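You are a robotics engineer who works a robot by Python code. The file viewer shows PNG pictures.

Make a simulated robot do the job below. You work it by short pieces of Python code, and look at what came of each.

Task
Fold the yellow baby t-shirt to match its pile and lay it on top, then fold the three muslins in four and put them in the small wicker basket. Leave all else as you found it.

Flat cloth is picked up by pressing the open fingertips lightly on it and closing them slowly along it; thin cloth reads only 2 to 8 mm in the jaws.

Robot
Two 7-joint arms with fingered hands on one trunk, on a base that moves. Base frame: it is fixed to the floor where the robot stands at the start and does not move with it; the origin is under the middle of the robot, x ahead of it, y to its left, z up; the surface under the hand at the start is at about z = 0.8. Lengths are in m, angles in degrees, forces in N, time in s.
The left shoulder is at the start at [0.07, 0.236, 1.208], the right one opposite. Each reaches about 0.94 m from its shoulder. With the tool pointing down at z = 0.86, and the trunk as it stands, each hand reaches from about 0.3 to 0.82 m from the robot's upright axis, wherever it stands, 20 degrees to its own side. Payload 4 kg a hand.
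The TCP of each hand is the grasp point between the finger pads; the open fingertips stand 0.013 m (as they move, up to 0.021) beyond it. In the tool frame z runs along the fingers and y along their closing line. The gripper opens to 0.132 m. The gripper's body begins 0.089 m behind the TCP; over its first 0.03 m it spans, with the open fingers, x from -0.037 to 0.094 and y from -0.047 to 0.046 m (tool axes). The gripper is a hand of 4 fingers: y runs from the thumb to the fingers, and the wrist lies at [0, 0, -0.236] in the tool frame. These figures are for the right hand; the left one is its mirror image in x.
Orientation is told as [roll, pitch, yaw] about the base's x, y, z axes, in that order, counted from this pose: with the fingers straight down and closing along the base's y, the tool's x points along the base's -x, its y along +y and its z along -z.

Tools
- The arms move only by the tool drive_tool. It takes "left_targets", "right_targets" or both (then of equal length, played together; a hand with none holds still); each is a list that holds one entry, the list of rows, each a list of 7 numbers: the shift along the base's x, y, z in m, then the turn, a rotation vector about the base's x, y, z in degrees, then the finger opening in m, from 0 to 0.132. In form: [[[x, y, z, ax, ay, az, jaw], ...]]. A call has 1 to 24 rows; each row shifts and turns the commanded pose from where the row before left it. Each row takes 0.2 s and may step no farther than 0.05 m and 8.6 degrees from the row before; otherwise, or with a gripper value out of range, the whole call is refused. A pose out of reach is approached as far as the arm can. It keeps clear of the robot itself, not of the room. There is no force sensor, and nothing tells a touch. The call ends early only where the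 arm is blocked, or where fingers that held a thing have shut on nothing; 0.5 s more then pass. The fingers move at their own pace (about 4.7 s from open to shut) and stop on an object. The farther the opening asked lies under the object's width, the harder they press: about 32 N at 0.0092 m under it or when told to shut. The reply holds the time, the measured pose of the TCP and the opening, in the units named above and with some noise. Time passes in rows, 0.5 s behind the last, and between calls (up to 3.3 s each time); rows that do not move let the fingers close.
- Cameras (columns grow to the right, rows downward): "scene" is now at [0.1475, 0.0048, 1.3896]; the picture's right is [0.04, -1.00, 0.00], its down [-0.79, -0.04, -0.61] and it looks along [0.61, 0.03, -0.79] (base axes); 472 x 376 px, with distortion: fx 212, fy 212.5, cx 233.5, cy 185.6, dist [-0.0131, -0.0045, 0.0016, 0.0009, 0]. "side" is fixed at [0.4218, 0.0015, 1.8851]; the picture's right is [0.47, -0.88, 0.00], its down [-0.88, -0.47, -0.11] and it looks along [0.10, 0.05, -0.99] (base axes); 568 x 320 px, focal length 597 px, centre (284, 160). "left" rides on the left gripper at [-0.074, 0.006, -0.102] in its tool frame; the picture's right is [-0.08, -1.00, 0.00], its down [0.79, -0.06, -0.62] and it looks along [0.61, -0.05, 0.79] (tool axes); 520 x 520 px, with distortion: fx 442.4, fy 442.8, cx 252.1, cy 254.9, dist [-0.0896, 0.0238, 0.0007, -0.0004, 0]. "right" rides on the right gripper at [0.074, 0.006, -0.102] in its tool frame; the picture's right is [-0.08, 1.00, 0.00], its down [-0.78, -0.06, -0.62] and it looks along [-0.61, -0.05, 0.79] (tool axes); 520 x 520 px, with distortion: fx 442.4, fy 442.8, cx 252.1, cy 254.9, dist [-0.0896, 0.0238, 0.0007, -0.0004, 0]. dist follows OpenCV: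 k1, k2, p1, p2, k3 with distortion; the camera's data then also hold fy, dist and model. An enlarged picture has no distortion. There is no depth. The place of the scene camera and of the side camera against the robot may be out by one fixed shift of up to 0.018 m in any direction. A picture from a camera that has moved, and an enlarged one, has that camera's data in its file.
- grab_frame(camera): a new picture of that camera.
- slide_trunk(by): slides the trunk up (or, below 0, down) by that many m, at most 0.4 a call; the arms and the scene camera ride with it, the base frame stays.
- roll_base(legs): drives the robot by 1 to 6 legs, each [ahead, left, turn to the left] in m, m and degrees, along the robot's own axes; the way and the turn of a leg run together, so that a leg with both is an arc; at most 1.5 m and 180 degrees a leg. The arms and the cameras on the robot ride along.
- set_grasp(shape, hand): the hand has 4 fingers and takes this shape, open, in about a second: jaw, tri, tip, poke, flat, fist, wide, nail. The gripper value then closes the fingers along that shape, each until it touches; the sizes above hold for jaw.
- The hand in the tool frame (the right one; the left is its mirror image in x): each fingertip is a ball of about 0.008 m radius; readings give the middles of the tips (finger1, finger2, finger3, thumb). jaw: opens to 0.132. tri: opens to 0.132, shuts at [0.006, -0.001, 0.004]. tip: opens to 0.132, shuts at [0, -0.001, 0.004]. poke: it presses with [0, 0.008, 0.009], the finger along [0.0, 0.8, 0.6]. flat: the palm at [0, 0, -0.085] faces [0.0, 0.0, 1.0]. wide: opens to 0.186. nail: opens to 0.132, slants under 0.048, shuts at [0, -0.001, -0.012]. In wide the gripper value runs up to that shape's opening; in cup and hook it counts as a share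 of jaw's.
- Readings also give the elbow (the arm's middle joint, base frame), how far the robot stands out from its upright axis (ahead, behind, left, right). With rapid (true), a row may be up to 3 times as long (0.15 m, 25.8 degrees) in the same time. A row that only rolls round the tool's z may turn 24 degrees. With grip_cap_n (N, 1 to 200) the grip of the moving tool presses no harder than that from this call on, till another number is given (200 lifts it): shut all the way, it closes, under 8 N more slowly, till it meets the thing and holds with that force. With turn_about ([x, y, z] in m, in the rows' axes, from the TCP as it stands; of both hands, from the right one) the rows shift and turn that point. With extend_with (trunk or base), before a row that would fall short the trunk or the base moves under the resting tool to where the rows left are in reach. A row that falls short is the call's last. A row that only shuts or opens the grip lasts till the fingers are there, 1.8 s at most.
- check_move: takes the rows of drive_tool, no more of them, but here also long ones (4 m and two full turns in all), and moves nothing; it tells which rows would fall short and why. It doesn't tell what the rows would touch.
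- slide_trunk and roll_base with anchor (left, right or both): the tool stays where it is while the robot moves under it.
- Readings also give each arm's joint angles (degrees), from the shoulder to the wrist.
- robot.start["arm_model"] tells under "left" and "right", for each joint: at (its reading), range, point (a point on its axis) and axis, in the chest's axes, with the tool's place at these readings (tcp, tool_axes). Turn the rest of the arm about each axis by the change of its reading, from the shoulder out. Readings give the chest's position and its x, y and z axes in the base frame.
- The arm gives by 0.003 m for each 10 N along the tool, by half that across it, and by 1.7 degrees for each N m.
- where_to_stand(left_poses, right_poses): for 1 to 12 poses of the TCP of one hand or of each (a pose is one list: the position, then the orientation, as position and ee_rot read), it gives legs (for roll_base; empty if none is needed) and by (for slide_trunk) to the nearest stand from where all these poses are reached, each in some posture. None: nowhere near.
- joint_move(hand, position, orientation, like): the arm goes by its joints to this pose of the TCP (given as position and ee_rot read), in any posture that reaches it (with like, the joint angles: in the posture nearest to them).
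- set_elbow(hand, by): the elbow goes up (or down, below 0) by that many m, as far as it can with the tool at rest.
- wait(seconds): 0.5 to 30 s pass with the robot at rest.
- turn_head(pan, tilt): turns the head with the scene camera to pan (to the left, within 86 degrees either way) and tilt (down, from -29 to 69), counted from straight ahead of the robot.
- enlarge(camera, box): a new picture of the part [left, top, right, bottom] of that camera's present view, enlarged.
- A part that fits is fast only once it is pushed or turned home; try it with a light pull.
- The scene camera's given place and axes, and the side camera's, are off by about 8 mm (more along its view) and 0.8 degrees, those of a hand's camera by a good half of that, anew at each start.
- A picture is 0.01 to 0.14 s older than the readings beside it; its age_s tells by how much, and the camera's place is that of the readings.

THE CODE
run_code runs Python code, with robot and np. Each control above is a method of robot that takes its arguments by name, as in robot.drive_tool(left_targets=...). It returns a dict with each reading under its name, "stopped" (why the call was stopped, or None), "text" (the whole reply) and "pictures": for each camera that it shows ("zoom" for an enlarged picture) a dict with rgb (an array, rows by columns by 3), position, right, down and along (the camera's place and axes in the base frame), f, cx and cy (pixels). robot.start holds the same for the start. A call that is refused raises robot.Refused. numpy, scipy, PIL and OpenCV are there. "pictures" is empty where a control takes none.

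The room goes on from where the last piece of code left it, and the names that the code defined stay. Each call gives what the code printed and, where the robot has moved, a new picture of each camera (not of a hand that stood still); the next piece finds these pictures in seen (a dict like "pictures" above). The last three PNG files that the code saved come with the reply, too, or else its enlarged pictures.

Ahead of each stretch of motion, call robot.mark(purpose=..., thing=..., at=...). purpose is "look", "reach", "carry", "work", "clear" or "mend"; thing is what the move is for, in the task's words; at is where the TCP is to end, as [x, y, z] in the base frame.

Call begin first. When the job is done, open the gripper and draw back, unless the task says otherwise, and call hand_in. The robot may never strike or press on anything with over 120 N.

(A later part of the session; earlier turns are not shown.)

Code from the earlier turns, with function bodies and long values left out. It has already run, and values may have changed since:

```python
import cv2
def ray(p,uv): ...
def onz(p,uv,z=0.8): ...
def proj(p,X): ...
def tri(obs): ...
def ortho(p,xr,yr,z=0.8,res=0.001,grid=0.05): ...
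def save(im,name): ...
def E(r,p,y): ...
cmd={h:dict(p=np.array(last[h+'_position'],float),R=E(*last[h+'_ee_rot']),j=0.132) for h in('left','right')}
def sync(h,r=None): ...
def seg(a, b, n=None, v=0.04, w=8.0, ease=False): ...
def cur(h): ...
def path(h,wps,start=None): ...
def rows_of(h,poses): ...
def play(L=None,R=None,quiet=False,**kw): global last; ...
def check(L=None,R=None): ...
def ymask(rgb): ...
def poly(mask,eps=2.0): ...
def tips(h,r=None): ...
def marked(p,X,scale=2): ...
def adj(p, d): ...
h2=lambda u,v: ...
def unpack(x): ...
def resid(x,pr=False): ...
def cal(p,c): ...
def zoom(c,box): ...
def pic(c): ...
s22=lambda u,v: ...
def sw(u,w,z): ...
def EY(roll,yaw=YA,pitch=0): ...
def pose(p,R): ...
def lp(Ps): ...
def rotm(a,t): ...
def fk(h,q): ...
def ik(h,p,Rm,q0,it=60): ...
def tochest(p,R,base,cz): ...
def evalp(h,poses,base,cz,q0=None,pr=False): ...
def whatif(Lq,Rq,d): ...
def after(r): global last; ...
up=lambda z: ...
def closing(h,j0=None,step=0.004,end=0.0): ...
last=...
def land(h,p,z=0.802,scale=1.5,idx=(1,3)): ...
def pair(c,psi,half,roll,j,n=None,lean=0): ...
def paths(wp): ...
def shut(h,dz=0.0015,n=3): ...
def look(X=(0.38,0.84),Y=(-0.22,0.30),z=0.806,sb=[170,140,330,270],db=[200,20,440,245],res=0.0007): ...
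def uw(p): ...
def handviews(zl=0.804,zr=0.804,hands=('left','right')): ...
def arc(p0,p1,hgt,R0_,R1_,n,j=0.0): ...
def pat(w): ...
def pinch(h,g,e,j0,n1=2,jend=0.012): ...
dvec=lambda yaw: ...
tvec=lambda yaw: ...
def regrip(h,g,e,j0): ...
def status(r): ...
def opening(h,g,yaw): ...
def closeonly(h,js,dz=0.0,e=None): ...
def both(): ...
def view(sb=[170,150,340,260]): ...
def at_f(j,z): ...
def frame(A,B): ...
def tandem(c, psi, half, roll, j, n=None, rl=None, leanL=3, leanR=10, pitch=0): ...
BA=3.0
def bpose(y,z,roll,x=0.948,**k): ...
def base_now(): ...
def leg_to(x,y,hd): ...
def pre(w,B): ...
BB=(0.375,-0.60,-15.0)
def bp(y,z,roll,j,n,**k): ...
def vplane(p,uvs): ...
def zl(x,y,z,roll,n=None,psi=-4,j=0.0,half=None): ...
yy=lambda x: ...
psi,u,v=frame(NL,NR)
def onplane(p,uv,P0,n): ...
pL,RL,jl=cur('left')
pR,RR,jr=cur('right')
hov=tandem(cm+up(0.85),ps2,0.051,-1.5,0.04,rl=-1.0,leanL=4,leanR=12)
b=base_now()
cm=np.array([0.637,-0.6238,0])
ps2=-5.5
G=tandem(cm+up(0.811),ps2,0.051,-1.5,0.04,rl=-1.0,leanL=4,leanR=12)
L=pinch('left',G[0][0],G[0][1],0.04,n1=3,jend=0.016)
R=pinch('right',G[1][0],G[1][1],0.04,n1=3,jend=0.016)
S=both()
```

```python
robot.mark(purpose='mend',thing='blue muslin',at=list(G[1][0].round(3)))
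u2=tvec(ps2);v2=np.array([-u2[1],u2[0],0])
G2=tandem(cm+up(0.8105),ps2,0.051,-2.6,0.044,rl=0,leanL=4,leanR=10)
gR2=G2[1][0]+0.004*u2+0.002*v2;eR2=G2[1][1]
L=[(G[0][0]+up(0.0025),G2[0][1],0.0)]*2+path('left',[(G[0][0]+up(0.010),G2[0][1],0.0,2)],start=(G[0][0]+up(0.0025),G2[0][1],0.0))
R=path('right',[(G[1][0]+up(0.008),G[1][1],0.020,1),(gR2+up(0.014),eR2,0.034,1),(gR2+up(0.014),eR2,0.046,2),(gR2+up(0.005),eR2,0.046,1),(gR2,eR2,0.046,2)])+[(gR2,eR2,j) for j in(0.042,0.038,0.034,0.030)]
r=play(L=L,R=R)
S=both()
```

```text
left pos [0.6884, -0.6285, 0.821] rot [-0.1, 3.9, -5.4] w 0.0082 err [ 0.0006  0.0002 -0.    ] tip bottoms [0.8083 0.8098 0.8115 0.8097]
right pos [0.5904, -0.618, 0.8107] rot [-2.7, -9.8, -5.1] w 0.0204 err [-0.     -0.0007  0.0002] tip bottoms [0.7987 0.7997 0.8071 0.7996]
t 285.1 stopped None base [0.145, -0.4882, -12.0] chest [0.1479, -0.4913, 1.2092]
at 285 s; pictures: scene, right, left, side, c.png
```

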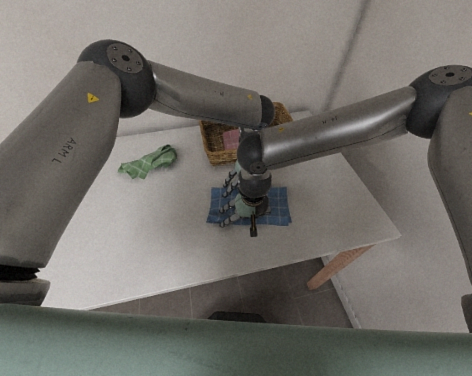

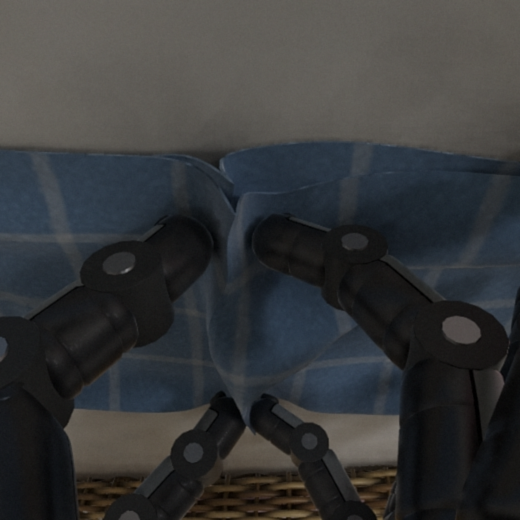

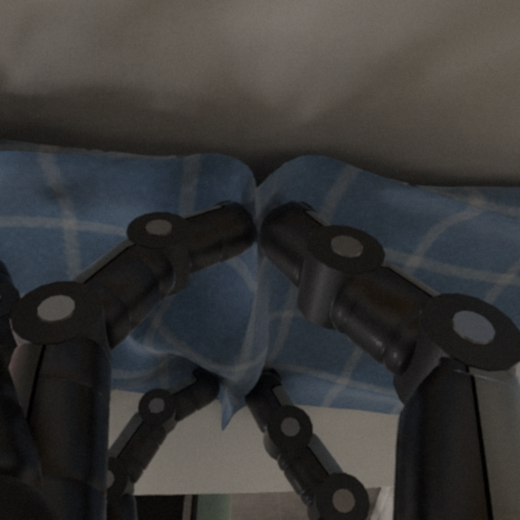

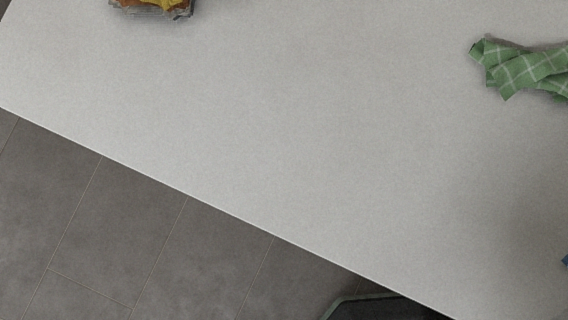

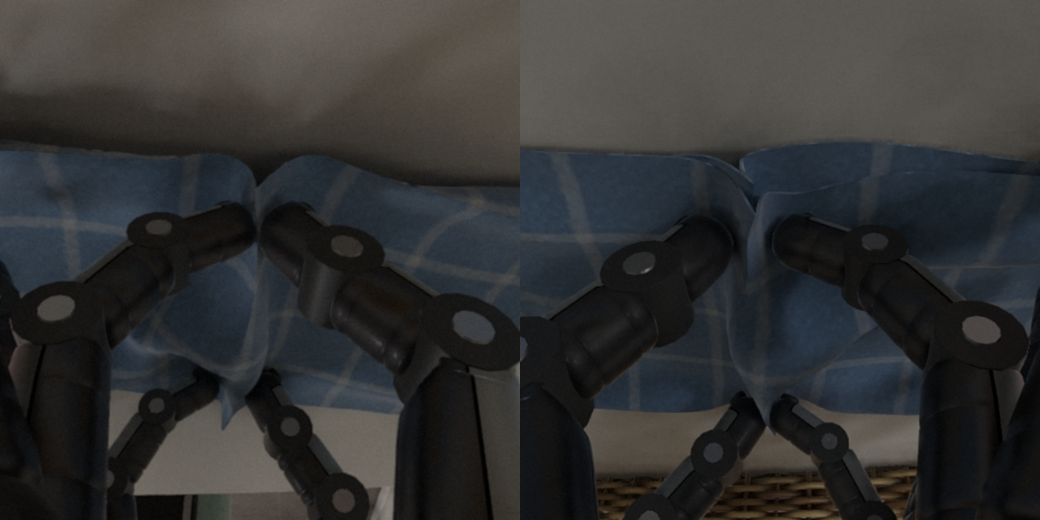

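```python
HT=0.049
def bpose(y,z,roll,x=0.948,**k): return tandem([x-(y+0.68)*np.tan(np.radians(BA)),y,z],BA,HT,roll,0,**k)
cmid=(G[0][0]+gR2)/2;cmid[2]=0
robot.mark(purpose='work',thing='blue muslin',at=list((cmid+HT*u2+up(0.97)).round(3)))
T0=tandem(cmid+up(0.8135),ps2,HT,0,0,leanL=4,leanR=10)
R=[(gR2,eR2,0.022),(gR2+up(0.0005),eR2,0.015),(gR2+up(0.0025),T0[1][1],0.0),(gR2+up(0.003),T0[1][1],0.0)]
L=[cur('left')]*4
wp=[tandem(cmid+up(0.832),ps2,HT,1,0,2,leanL=4,leanR=11),tandem(cmid+up(0.97),ps2,HT,0,0,5,leanL=3,leanR=12,pitch=-3)]
L+=path('left',[w[0] for w in wp],start=L[-1]);R+=path('right',[w[1] for w in wp],start=R[-1])
c=check(L=L,R=R)
if 'every row' in c['text']:
    r=play(L=L,R=R)
    S=both();a=view([180,130,350,260])
```

```text
every row is in reach
left fingertips at the last pose, as now bent (base frame): [[0.719, -0.55, 0.967], [0.689, -0.621, 0.967], [0.674, -0.542, 0.968], [0.687, -0.639, 0.968]]
right fingertips at the last pose, as now bent (base frame): [[0.576, -0.526, 0.966], [0.592, -0.608, 0.967], [0.621, -0.53, 0.978], [0.589, -0.636, 0.967]]
left pos [0.6877, -0.6276, 0.97] rot [-0.2, 0.2, -5.5] w 0.0082 err [-0.0002  0.0001  0.    ] tip bottoms [0.9586 0.9588 0.9589 0.9586]
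right pos [0.5901, -0.6187, 0.9695] rot [0.0, -15.1, -5.5] w 0.0071 err [-0.0002 -0.0004 -0.0005] tip bottoms [0.9512 0.9583 0.9643 0.9563]
t 288.7 stopped None base [0.145, -0.4882, -12.0] chest [0.1476, -0.4911, 1.2084]
at 290 s; pictures: scene, right, left, side, c.png, a.png
```

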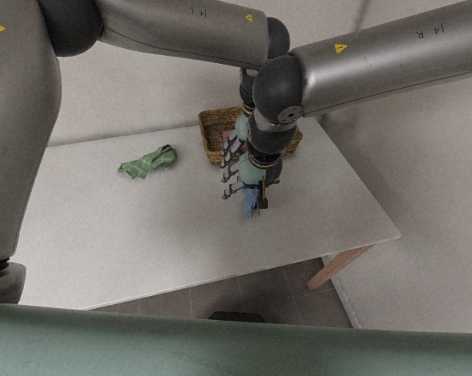

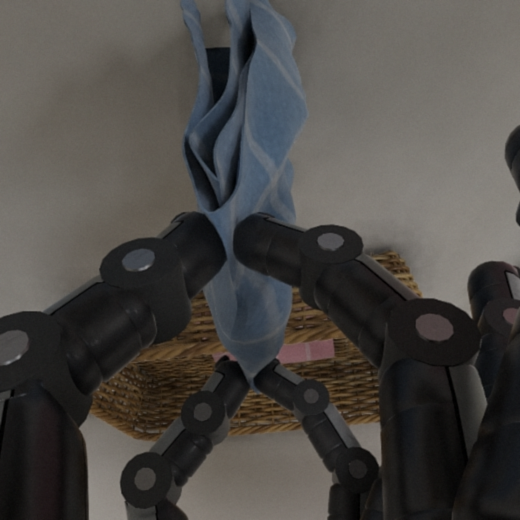

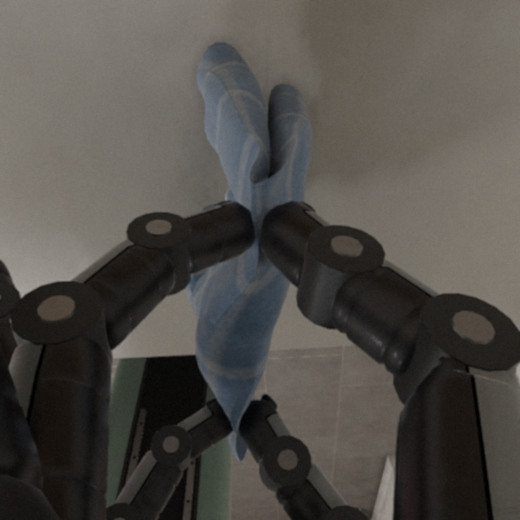

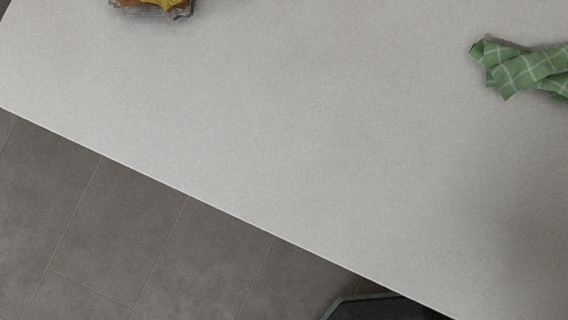

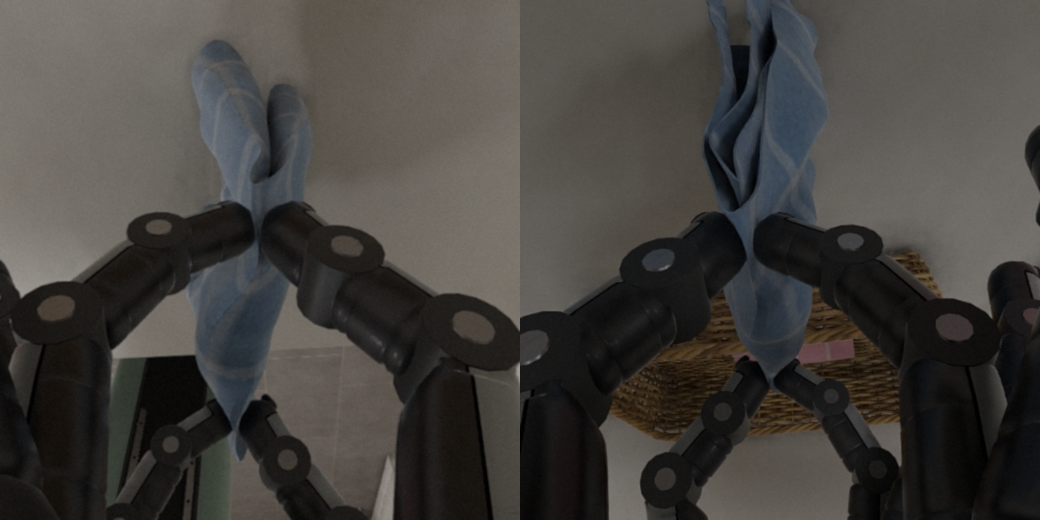

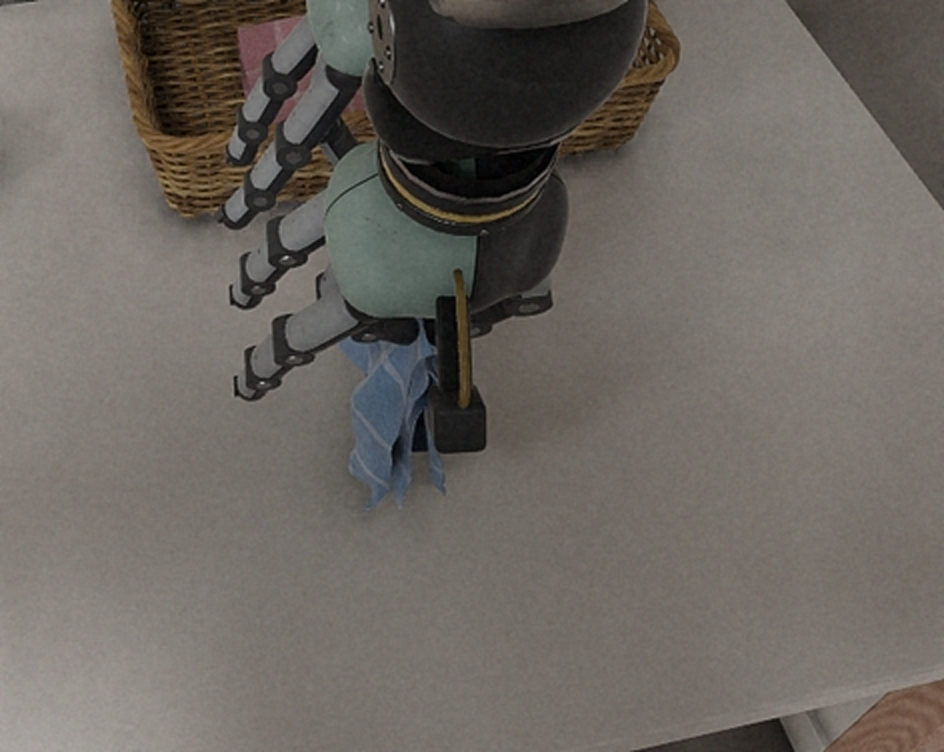

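```python
W=bpose(-0.585,1.078,0,n=6,leanL=3,leanR=12,pitch=-10)
robot.mark(purpose='carry',thing='blue muslin',at=list(W[0][0].round(3)))
L=path('left',[pre(W[0],BB)]);R=path('right',[pre(W[1],BB)])
print(L[-1][0],R[-1][0])
c=check(L=L,R=R)
if 'every row' in c['text']:
    r=play(L=L,R=R)
    after(robot.roll_base(legs=[leg_to(*BB)]))
    print(last['text'][:300])
    S=both();a=view([150,110,340,260])
```

```text
[ 0.7598 -0.4411  1.078 ] [ 0.6623 -0.4516  1.078 ]
every row is in reach
left fingertips at the last pose, as now bent (base frame): [[0.775, -0.359, 1.078], [0.76, -0.434, 1.075], [0.729, -0.36, 1.073], [0.762, -0.452, 1.076]]
right fingertips at the last pose, as now bent (base frame): [[0.635, -0.376, 1.065], [0.663, -0.447, 1.074], [0.677, -0.372, 1.082], [0.665, -0.465, 1.074]]
left pos [0.76, -0.4397, 1.0777] rot [-0.1, -6.7, 6.1] w 0.0078 err [ 0.0002  0.0014 -0.0003] tip bottoms [1.0693 1.0665 1.064  1.0662]
right pos [0.662, -0.4506, 1.0768] rot [0.0, -22.2, 6.1] w 0.0071 err [-0.0003  0.001  -0.0012] tip bottoms [1.0564 1.0658 1.0744 1.0636]
t 292.4 stopped None base [0.145, -0.4882, -12.0] chest [0.1482, -0.4896, 1.2091]
left pos [0.9951, -0.5876, 1.0776] rot [-0.1, -6.9, 2.8] w 0.0078 err [0. 0. 0.] tip bottoms [1.0692 1.0664 1.0638 1.0661]
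right pos [0.897, -0.5926, 1.0766] rot [0.0, -22.1, 2.9] w 0.0071 err [0. 0. 0.] tip bottoms [1.0562 1.0656 1.0742 1.0634]
t 295.6 stopped None base [0.3773, -0.6039, -14.9] chest [0.3815, -0.6024, 1.209]
clock: 295.6
left_position: [0.9951, -0.5876, 1.0776]
left_ee_rot: [-0.1, -6.9, 2.8]
left_grip_width: 0.0078
left_shape: tip
left_fingertips: [[-0.023, 0.0798, 0.003], [0.0005, 0.0075, 0.0032], [0.0228, 0.0843, 0.0029], [0.0007, -0.011, 0.0014]]
left_joint angles: [134.0, 22.2, -127.4, 91.8, -69.6,
at 298 s; pictures: scene, right, left, side, c.png, a.png
```

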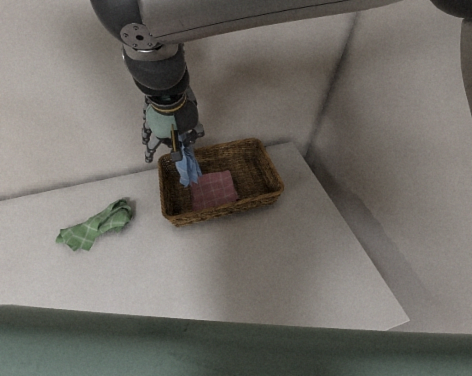

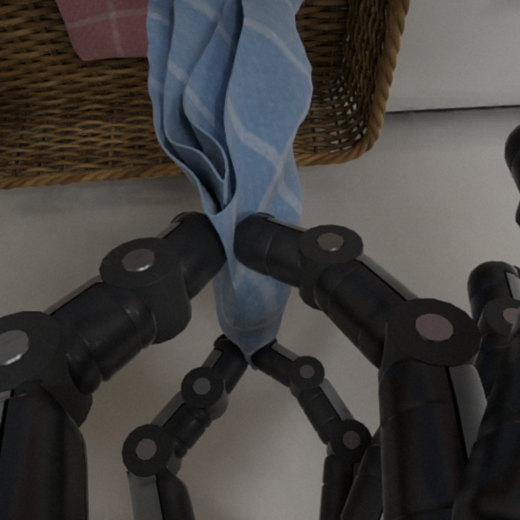

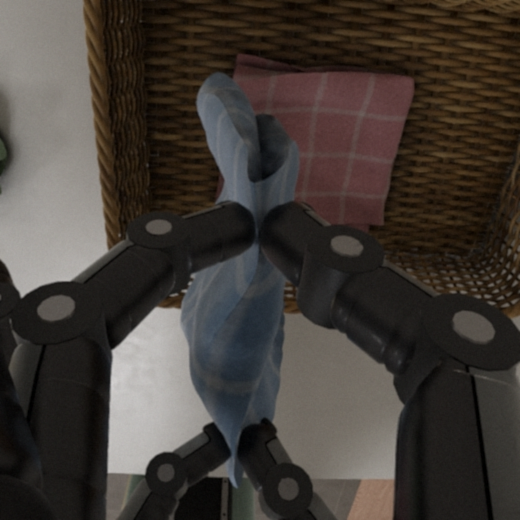

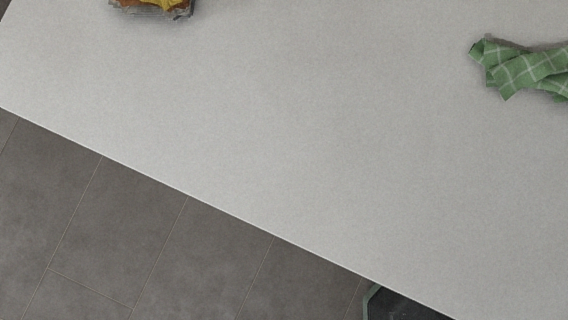

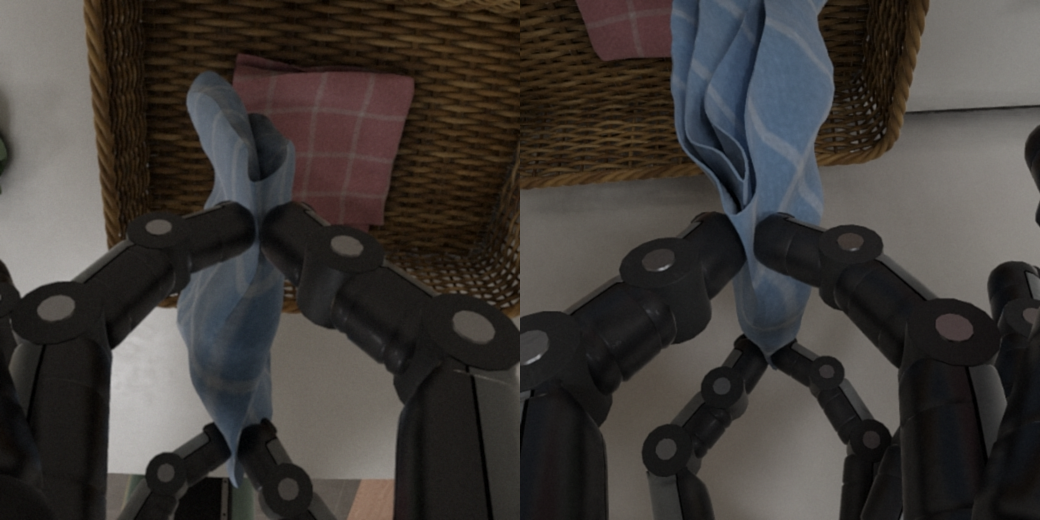

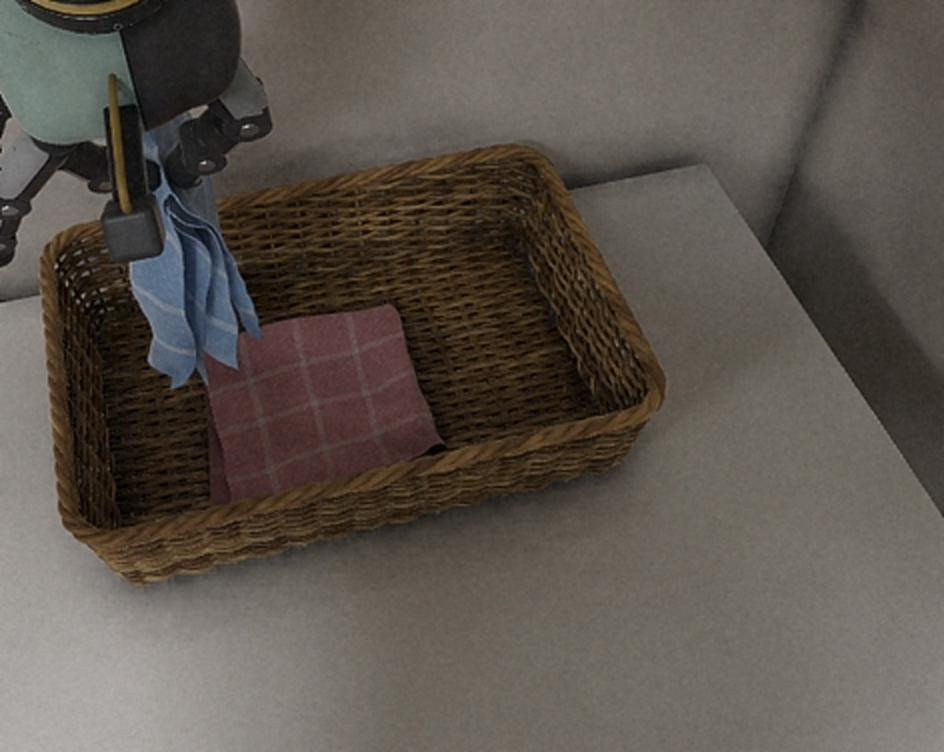

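```python
status(last)
S=both();a=view([150,110,340,260])
for uv in[(236,54),(414,77),(383,224)]:print('pink',onz(S['left'],uv,0.818).round(3))
for uv in[(393,305),(445,447),(211,503)]:print('pink sc',onz(a,h2(*uv),0.818).round(3))
for uv in[(170,389),(237,368),(259,337)]:
    print('ends',onplane(a,h2(*uv),[0.875,-0.59,0],np.array([1,0,0.])).round(3))
```

```text
left pos [0.9951, -0.5876, 1.0776] rot [-0.1, -6.9, 2.8] w 0.0078 err [0. 0. 0.] tip bottoms [1.0692 1.0664 1.0638 1.0661]
right pos [0.897, -0.5926, 1.0766] rot [0.0, -22.1, 2.9] w 0.0071 err [0. 0. 0.] tip bottoms [1.0562 1.0656 1.0742 1.0634]
t 295.6 stopped None base [0.3773, -0.6039, -14.9] chest [0.3815, -0.6024, 1.209]
pink [ 1.014 -0.575  0.818]
pink [ 1.017 -0.718  0.818]
pink [ 0.885 -0.728  0.818]
pink sc [ 1.014 -0.72   0.818]
pink sc [ 0.881 -0.729  0.818]
pink sc [ 0.871 -0.571  0.818]
ends [ 0.875 -0.567  0.936]
ends [ 0.875 -0.606  0.945]
ends [ 0.875 -0.621  0.968]
at 298 s; pictures: c.png, a.png
```

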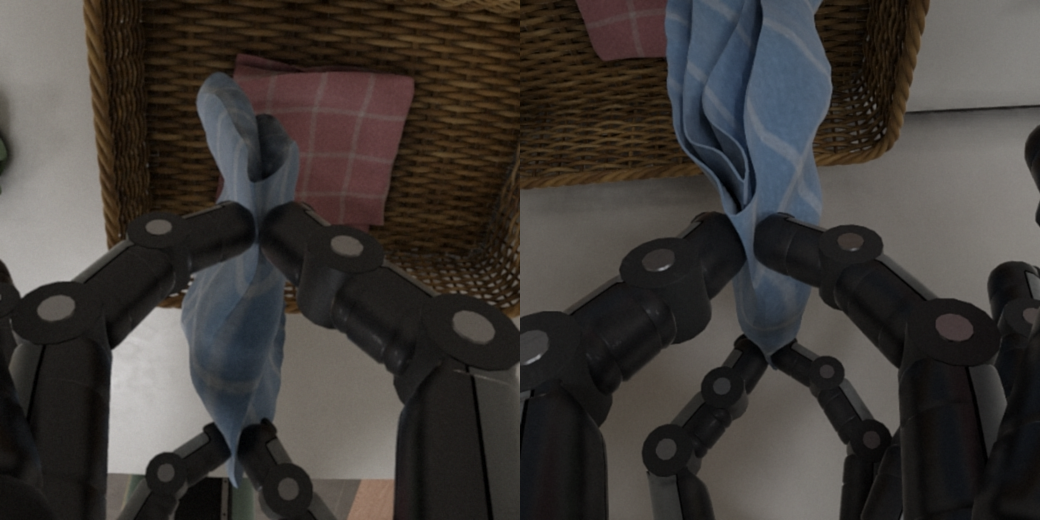

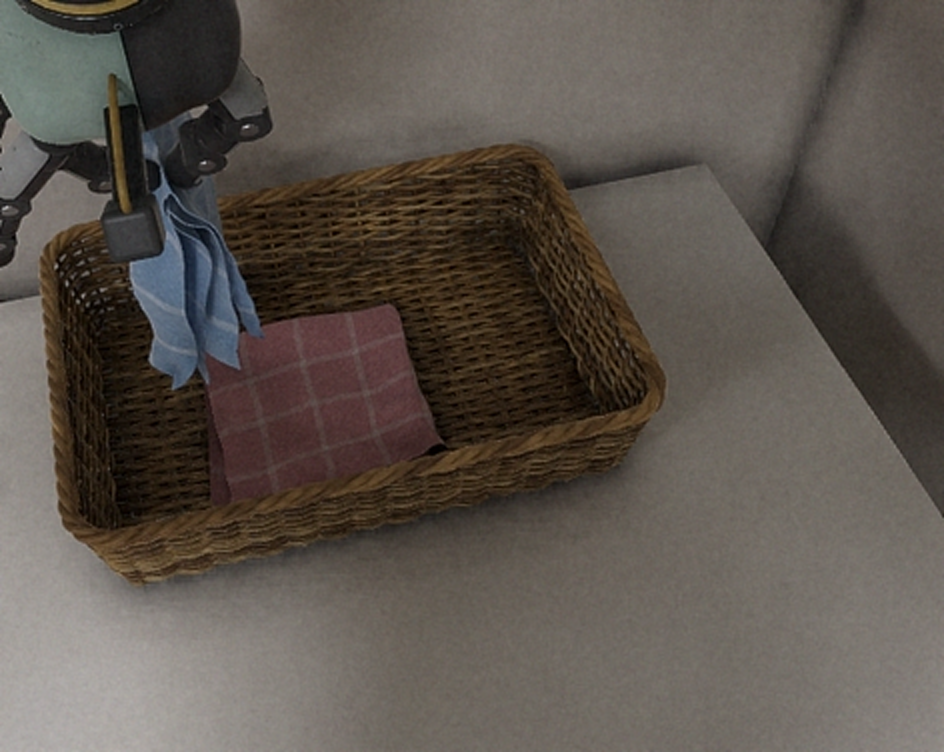

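```python
kb=dict(leanL=3,leanR=12)
wp=[bpose(-0.560,0.990,0,n=4,pitch=-6,**kb),bpose(-0.567,0.962,1,n=2,pitch=-5,**kb),bpose(-0.612,0.940,4,n=3,pitch=-4,**kb),bpose(-0.667,0.897,9,n=4,pitch=-3,**kb),bpose(-0.702,0.853,14,n=4,pitch=-3,**kb)]
robot.mark(purpose='carry',thing='blue muslin',at=list(wp[-1][0][0].round(3)))
cmd['left']['j']=0;cmd['right']['j']=0
L,R=paths(wp)
c=check(L=L,R=R)
if 'every row' in c['text']:
    r=play(L=L,R=R)
    S=both();a=view([150,110,340,260])
```

```text
every row is in reach
left fingertips at the last pose, as now bent (base frame): [[1.017, -0.622, 0.87], [0.998, -0.694, 0.852], [0.971, -0.621, 0.872], [0.999, -0.712, 0.849]]
right fingertips at the last pose, as now bent (base frame): [[0.875, -0.63, 0.862], [0.901, -0.701, 0.852], [0.92, -0.63, 0.874], [0.902, -0.718, 0.847]]
left pos [0.9987, -0.7018, 0.8535] rot [14.0, 0.0, 2.9] w 0.0078 err [ 0.0006 -0.0024  0.0005] tip bottoms [0.8619 0.8442 0.8631 0.8395]
right pos [0.8988, -0.7068, 0.8532] rot [14.7, -14.6, -0.7] w 0.0071 err [-0.0014 -0.0022  0.0002] tip bottoms [0.8546 0.8433 0.867  0.8369]
t 302.1 stopped None base [0.3772, -0.6039, -14.9] chest [0.3815, -0.6045, 1.21]
at 302 s; pictures: scene, right, left, side, c.png, a.png
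```

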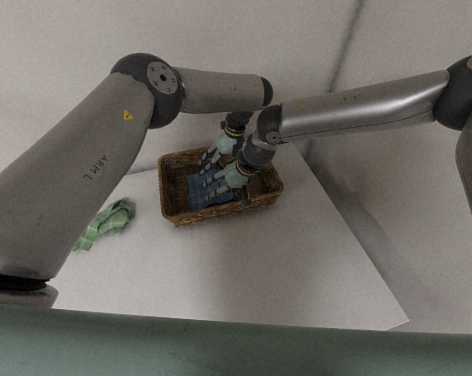

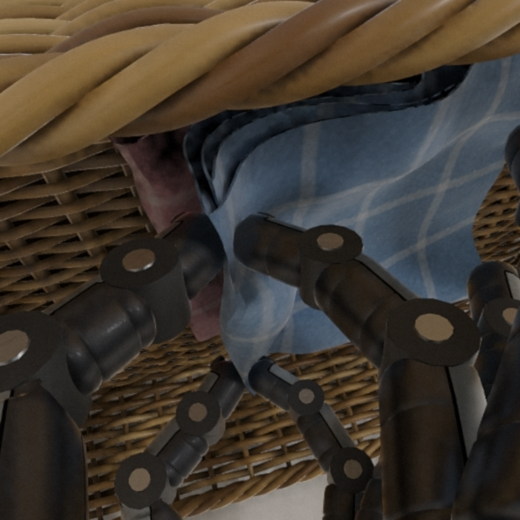

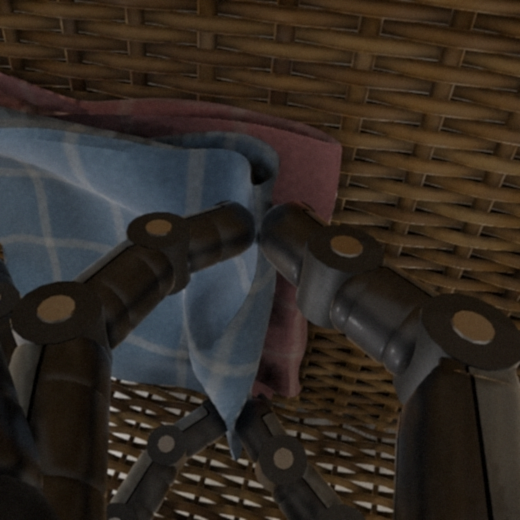

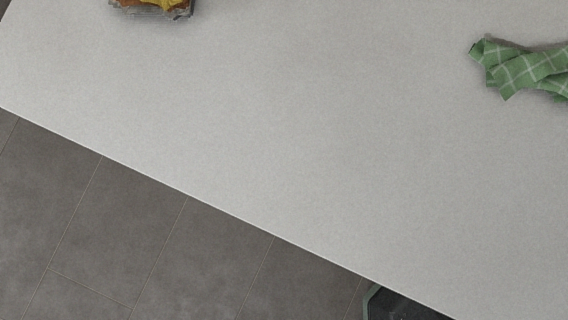

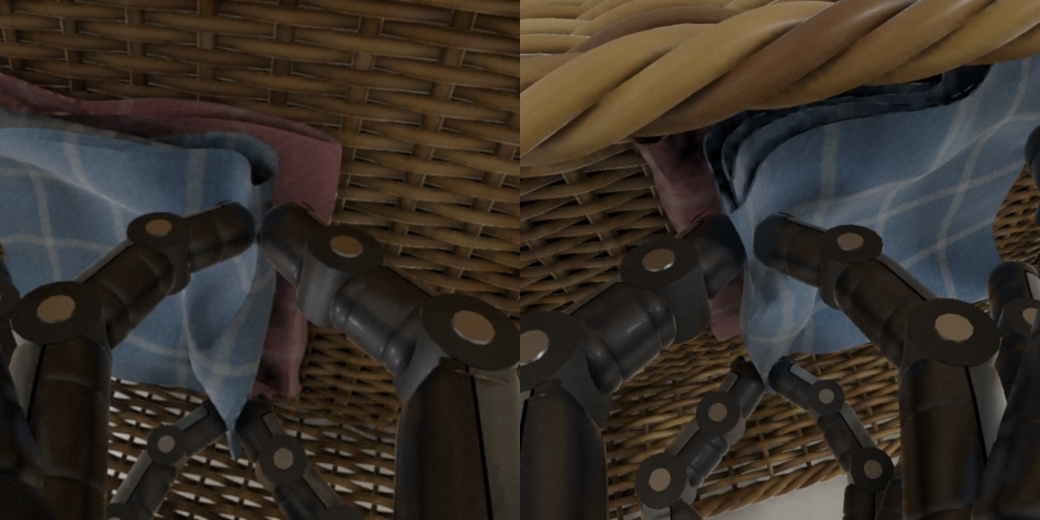

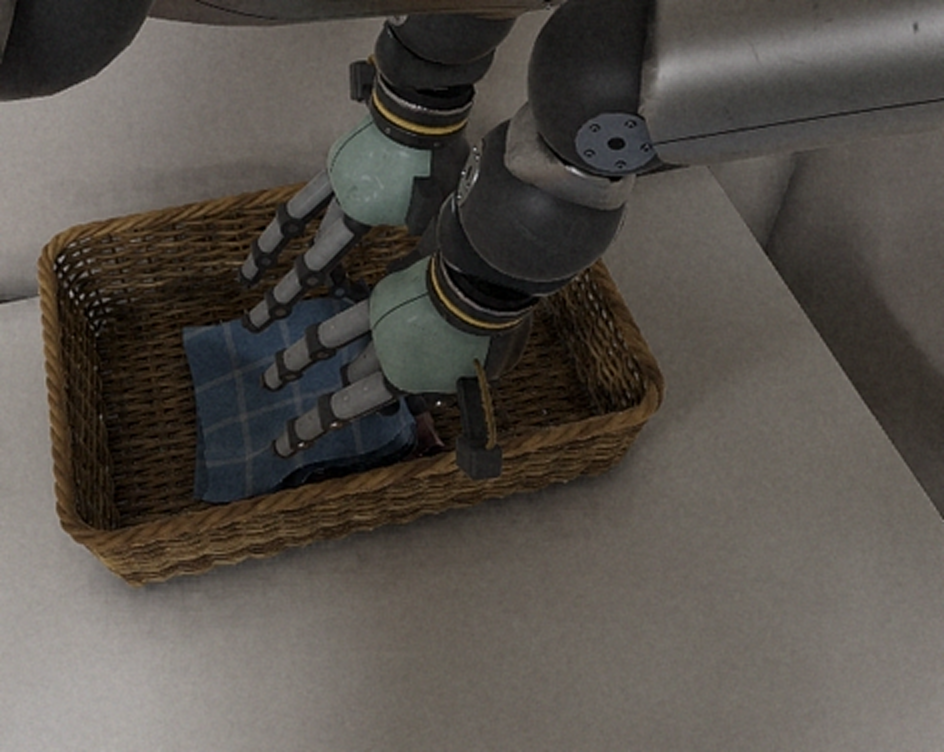

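```python
kb2=dict(leanL=3,leanR=10,pitch=-3)
wp=[bp(-0.709,0.847,14,0.0,1,**kb2),bp(-0.722,0.846,3,0.028,4,**kb2),bp(-0.760,0.843,0,0.028,4,**kb2),bp(-0.757,0.895,-3,0.028,3,**kb2),bp(-0.73,0.965,-6,0.03,3,x=0.935,leanL=3,leanR=10,pitch=-8)]
robot.mark(purpose='clear',thing='blue muslin',at=list(wp[-1][0][0].round(3)))
L,R=paths(wp)
c=check(L=L,R=R)
if 'every row' in c['text']:
    r=play(L=L,R=R)
    S=both();a=view([150,110,340,260])
```

```text
every row is in reach
left fingertips at the last pose, as now bent (base frame): [[1.006, -0.649, 0.956], [0.987, -0.723, 0.961], [0.96, -0.647, 0.952], [0.988, -0.74, 0.964]]
right fingertips at the last pose, as now bent (base frame): [[0.864, -0.66, 0.946], [0.889, -0.729, 0.962], [0.908, -0.655, 0.96], [0.89, -0.747, 0.964]]
left pos [0.9872, -0.7293, 0.9649] rot [-5.9, -4.9, 3.4] w 0.0309 err [ 0.0006 -0.0019 -0.0001] tip bottoms [0.9595 0.9496 0.9562 0.9545]
right pos [0.8883, -0.7341, 0.9651] rot [-6.1, -18.1, 4.9] w 0.0286 err [-0.0004 -0.0015  0.0001] tip bottoms [0.9512 0.9491 0.9653 0.9536]
t 305.9 stopped None base [0.3772, -0.6039, -14.9] chest [0.3816, -0.6038, 1.2091]
at 306 s; pictures: scene, right, left, side, c.png, a.png
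```

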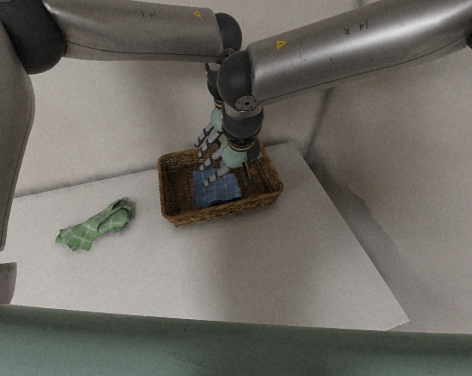

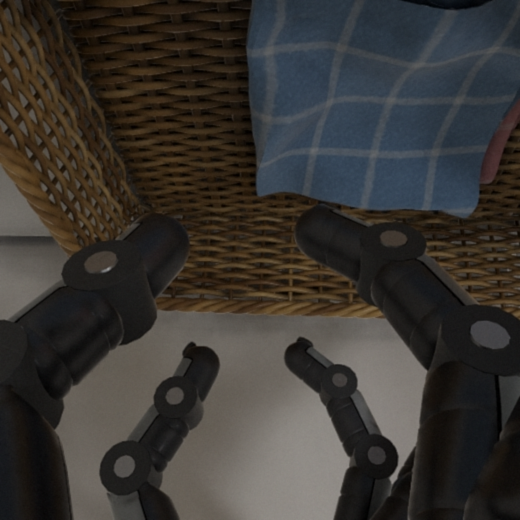

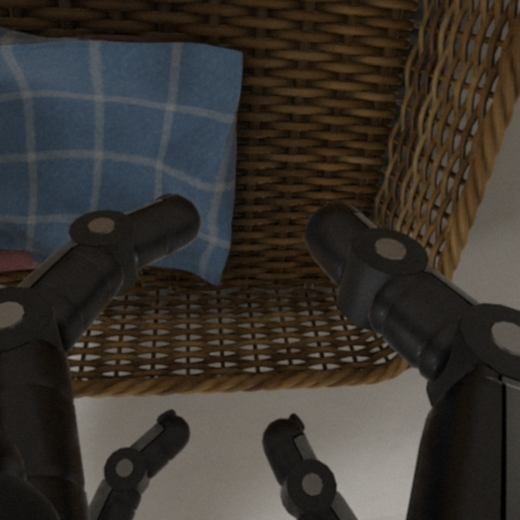

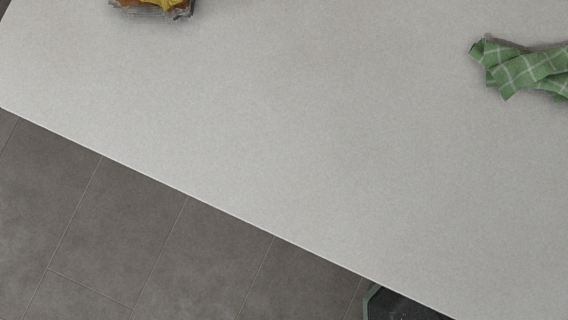

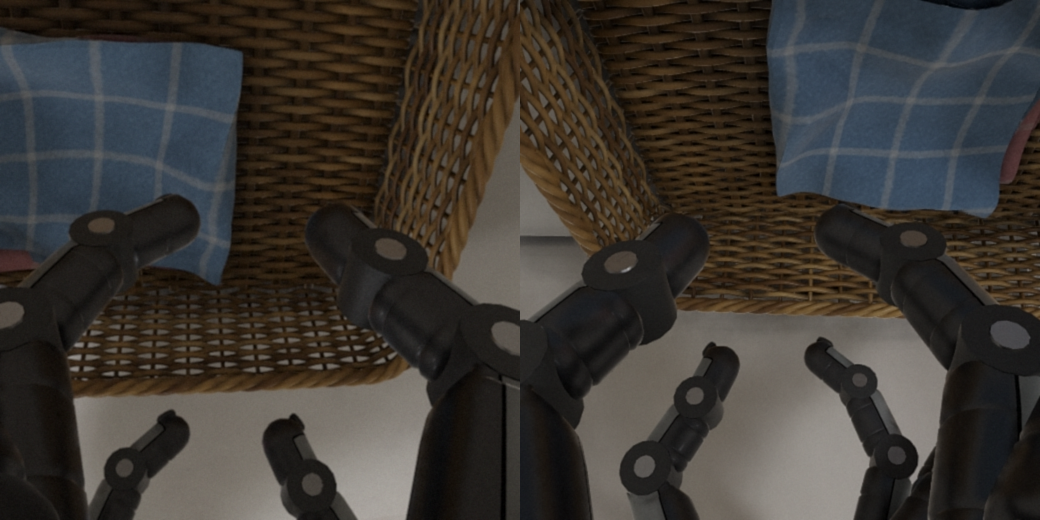

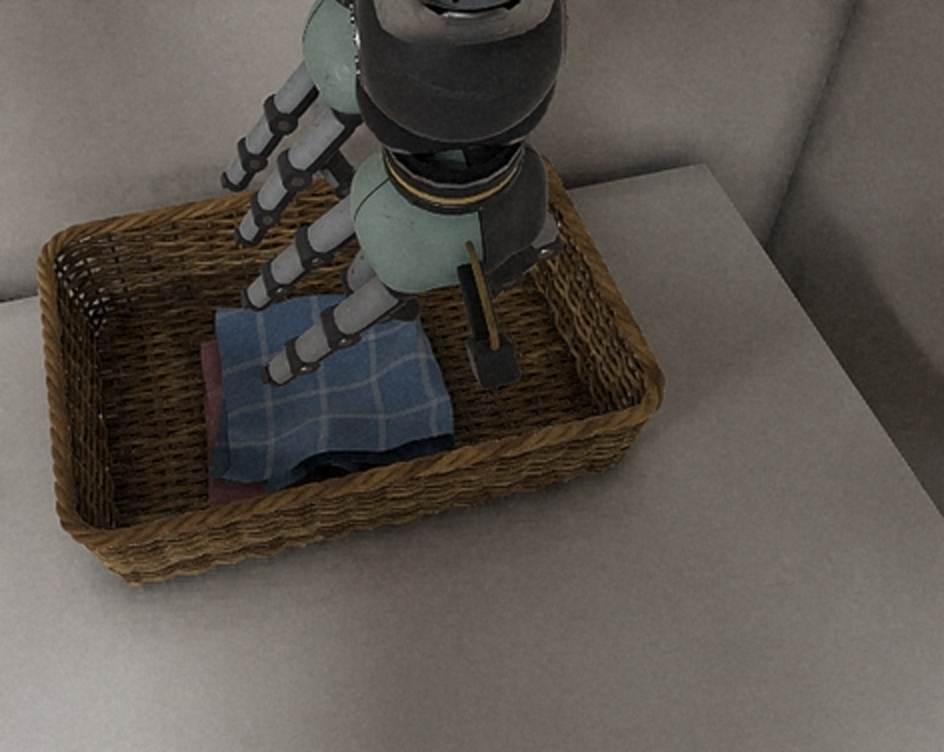

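```python
gs=zoom('scene',[45,185,145,265]);gd=zoom('side',[455,20,567,120])
save(cv2.resize(gs['rgb'],None,fx=2,fy=2,interpolation=cv2.INTER_CUBIC),'a.png')
save(cv2.resize(gd['rgb'],None,fx=2,fy=2,interpolation=cv2.INTER_CUBIC),'b.png')
save(np.hstack([ortho(p,(0.76,1.02),(-0.44,-0.12),z=0.815,res=0.0005) for p in(gd,gs)]),'c.png')
print(gs['rgb'].shape,gd['rgb'].shape)
```

```text
(376, 472, 3) (320, 568, 3)
at 306 s; pictures: a.png, b.png, c.png
```

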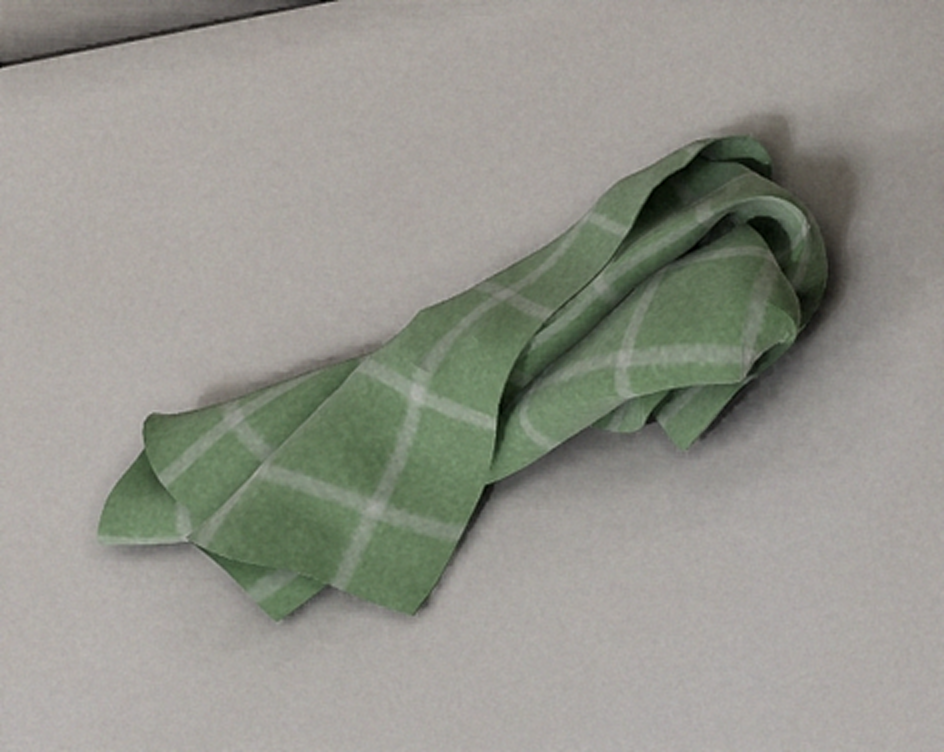

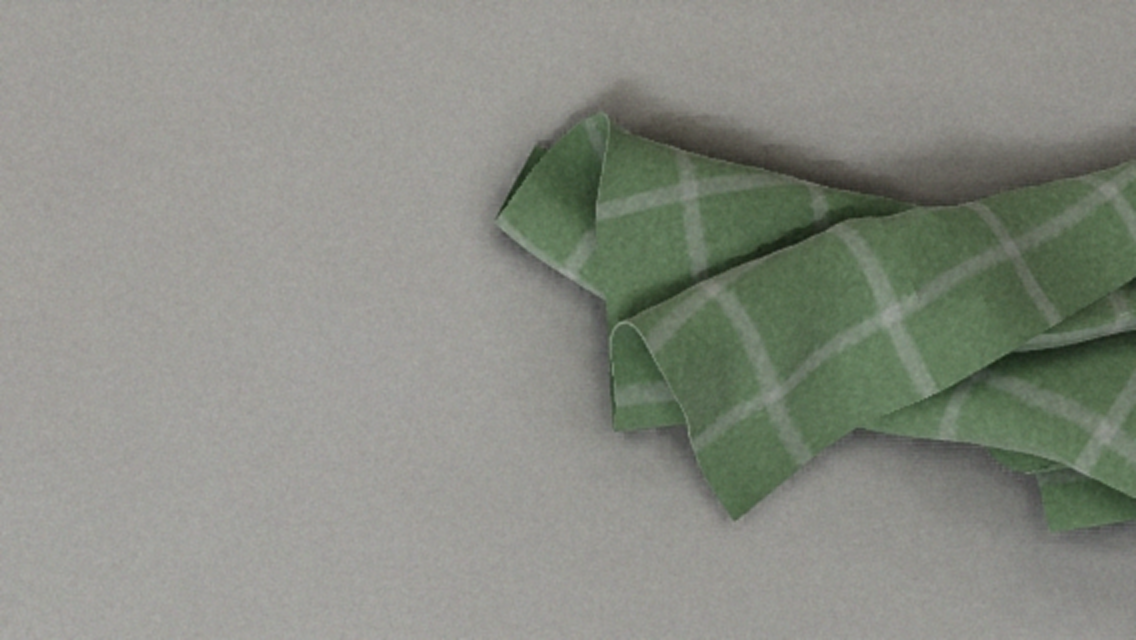

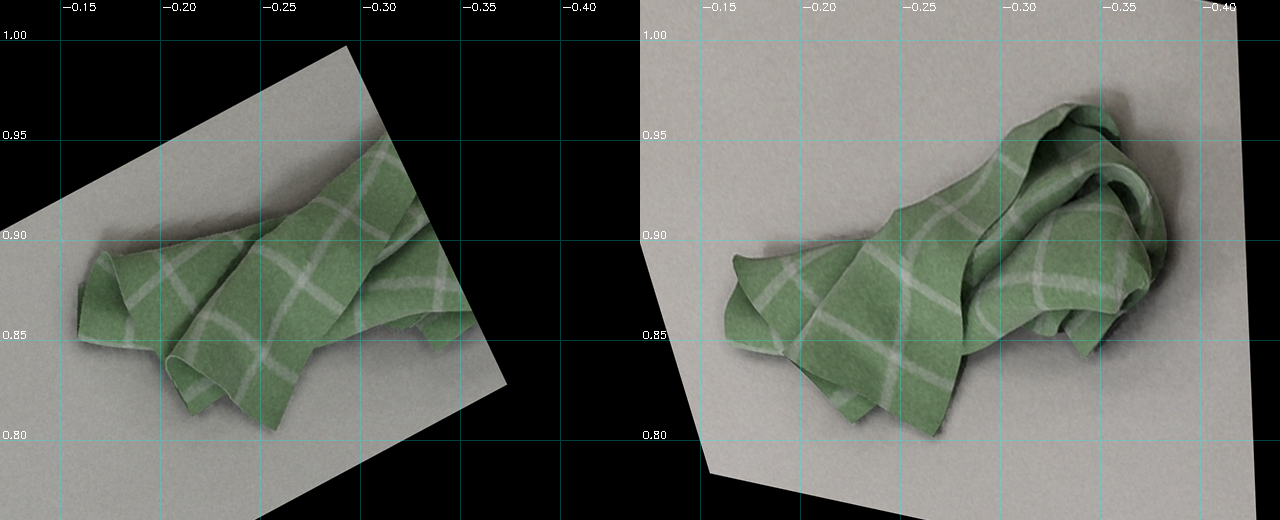

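```python
for nm,(ua,ub) in dict(A=((415,614),(736,521)),x1=((375,511),(772,394)),x2=((419,392),(888,315)),x3=((497,293),(1011,247)),f1=((188,540),(625,323)),f2=((278,621),(616,431)),f3=((150,415),(605,114)),f4=((100,542),(498,220)),C=((686,450),(1049,533)),y1=((626,358),(1108,435))).items():
    X,e=tri([(gs,h2(*ua)),(gd,h2(*ub))]);print(nm,X.round(3),np.round(e,4))
BG=(0.255,-0.20,0.0)
robot.mark(purpose='reach',thing='green muslin',at=[0.782,-0.195,0.965])
after(robot.roll_base(legs=[leg_to(*BG)]))
S=both()
```

```text
A [ 0.808 -0.261  0.804] [0.0007 0.0007]
x1 [ 0.84  -0.25   0.818] [0.0015 0.0015]
x2 [ 0.871 -0.265  0.834] [0.0007 0.0007]
x3 [ 0.902 -0.286  0.838] [0.0016 0.0016]
f1 [ 0.835 -0.202  0.829] [0.0008 0.0008]
f2 [ 0.815 -0.218  0.804] [0.0009 0.0009]
f3 [ 0.89  -0.171  0.82 ] [0.0014 0.0014]
f4 [ 0.853 -0.16   0.809] [0.0012 0.0012]
C [ 0.846 -0.34   0.809] [0.0007 0.0007]
y1 [ 0.866 -0.333  0.84 ] [0.0012 0.0012]
left pos [0.8751, -0.1538, 0.9653] rot [-6.0, -5.0, 18.7] w 0.0309 err [0. 0. 0.] tip bottoms [0.9598 0.9499 0.9563 0.9549]
right pos [0.7813, -0.1847, 0.9657] rot [-6.2, -18.1, 20.2] w 0.0286 err [0. 0. 0.] tip bottoms [0.9517 0.9497 0.9657 0.9542]
t 309.0 stopped None base [0.2551, -0.1928, 0.1] chest [0.258, -0.1922, 1.2093]
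at 309 s; pictures: scene, right, left, side, c.png
```

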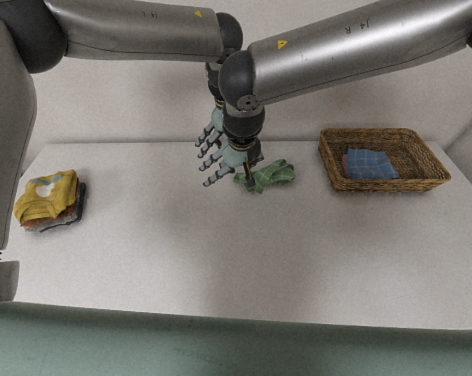

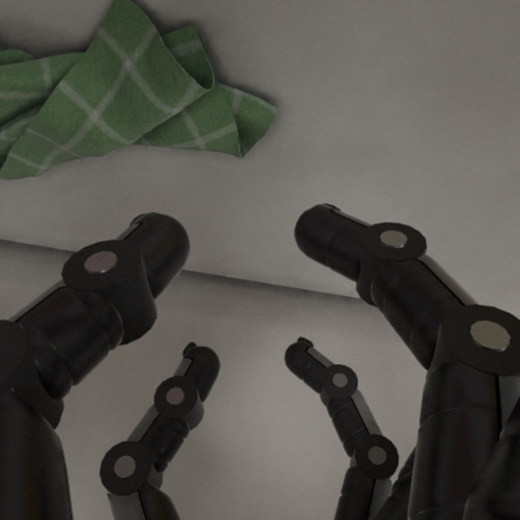

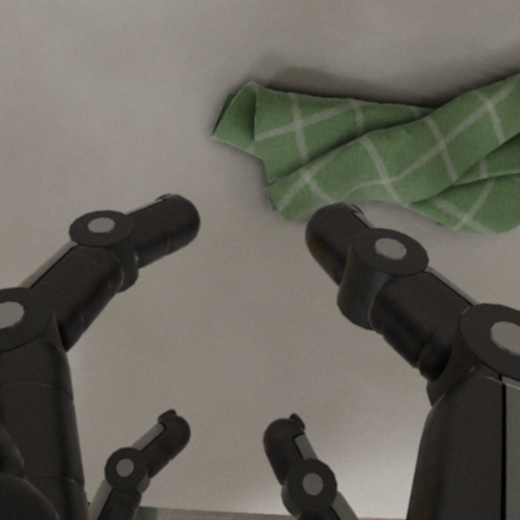

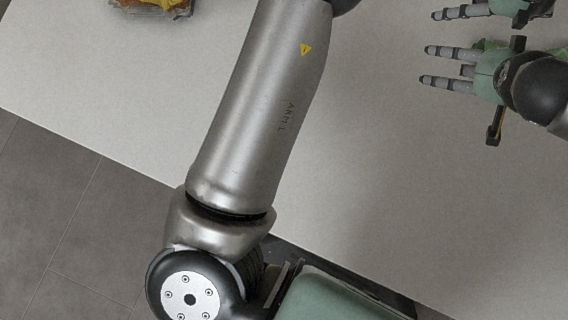

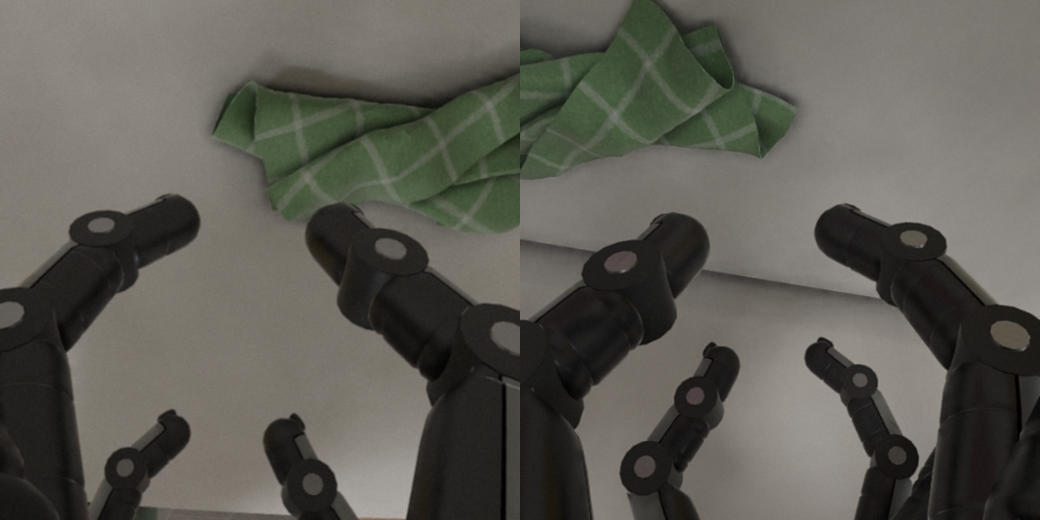

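```python
zL=zoom('left',[195,60,345,210]);zR=zoom('right',[80,0,290,210])
save(cv2.resize(zL['rgb'],None,fx=2,fy=2,interpolation=cv2.INTER_CUBIC),'a.png');save(cv2.resize(zR['rgb'],None,fx=2,fy=2,interpolation=cv2.INTER_CUBIC),'b.png')
zS=zoom('scene',[228,150,304,210]);save(cv2.resize(zS['rgb'],None,fx=2,fy=2,interpolation=cv2.INTER_CUBIC),'c.png')
```

```text
at 309 s; pictures: a.png, b.png, c.png
```

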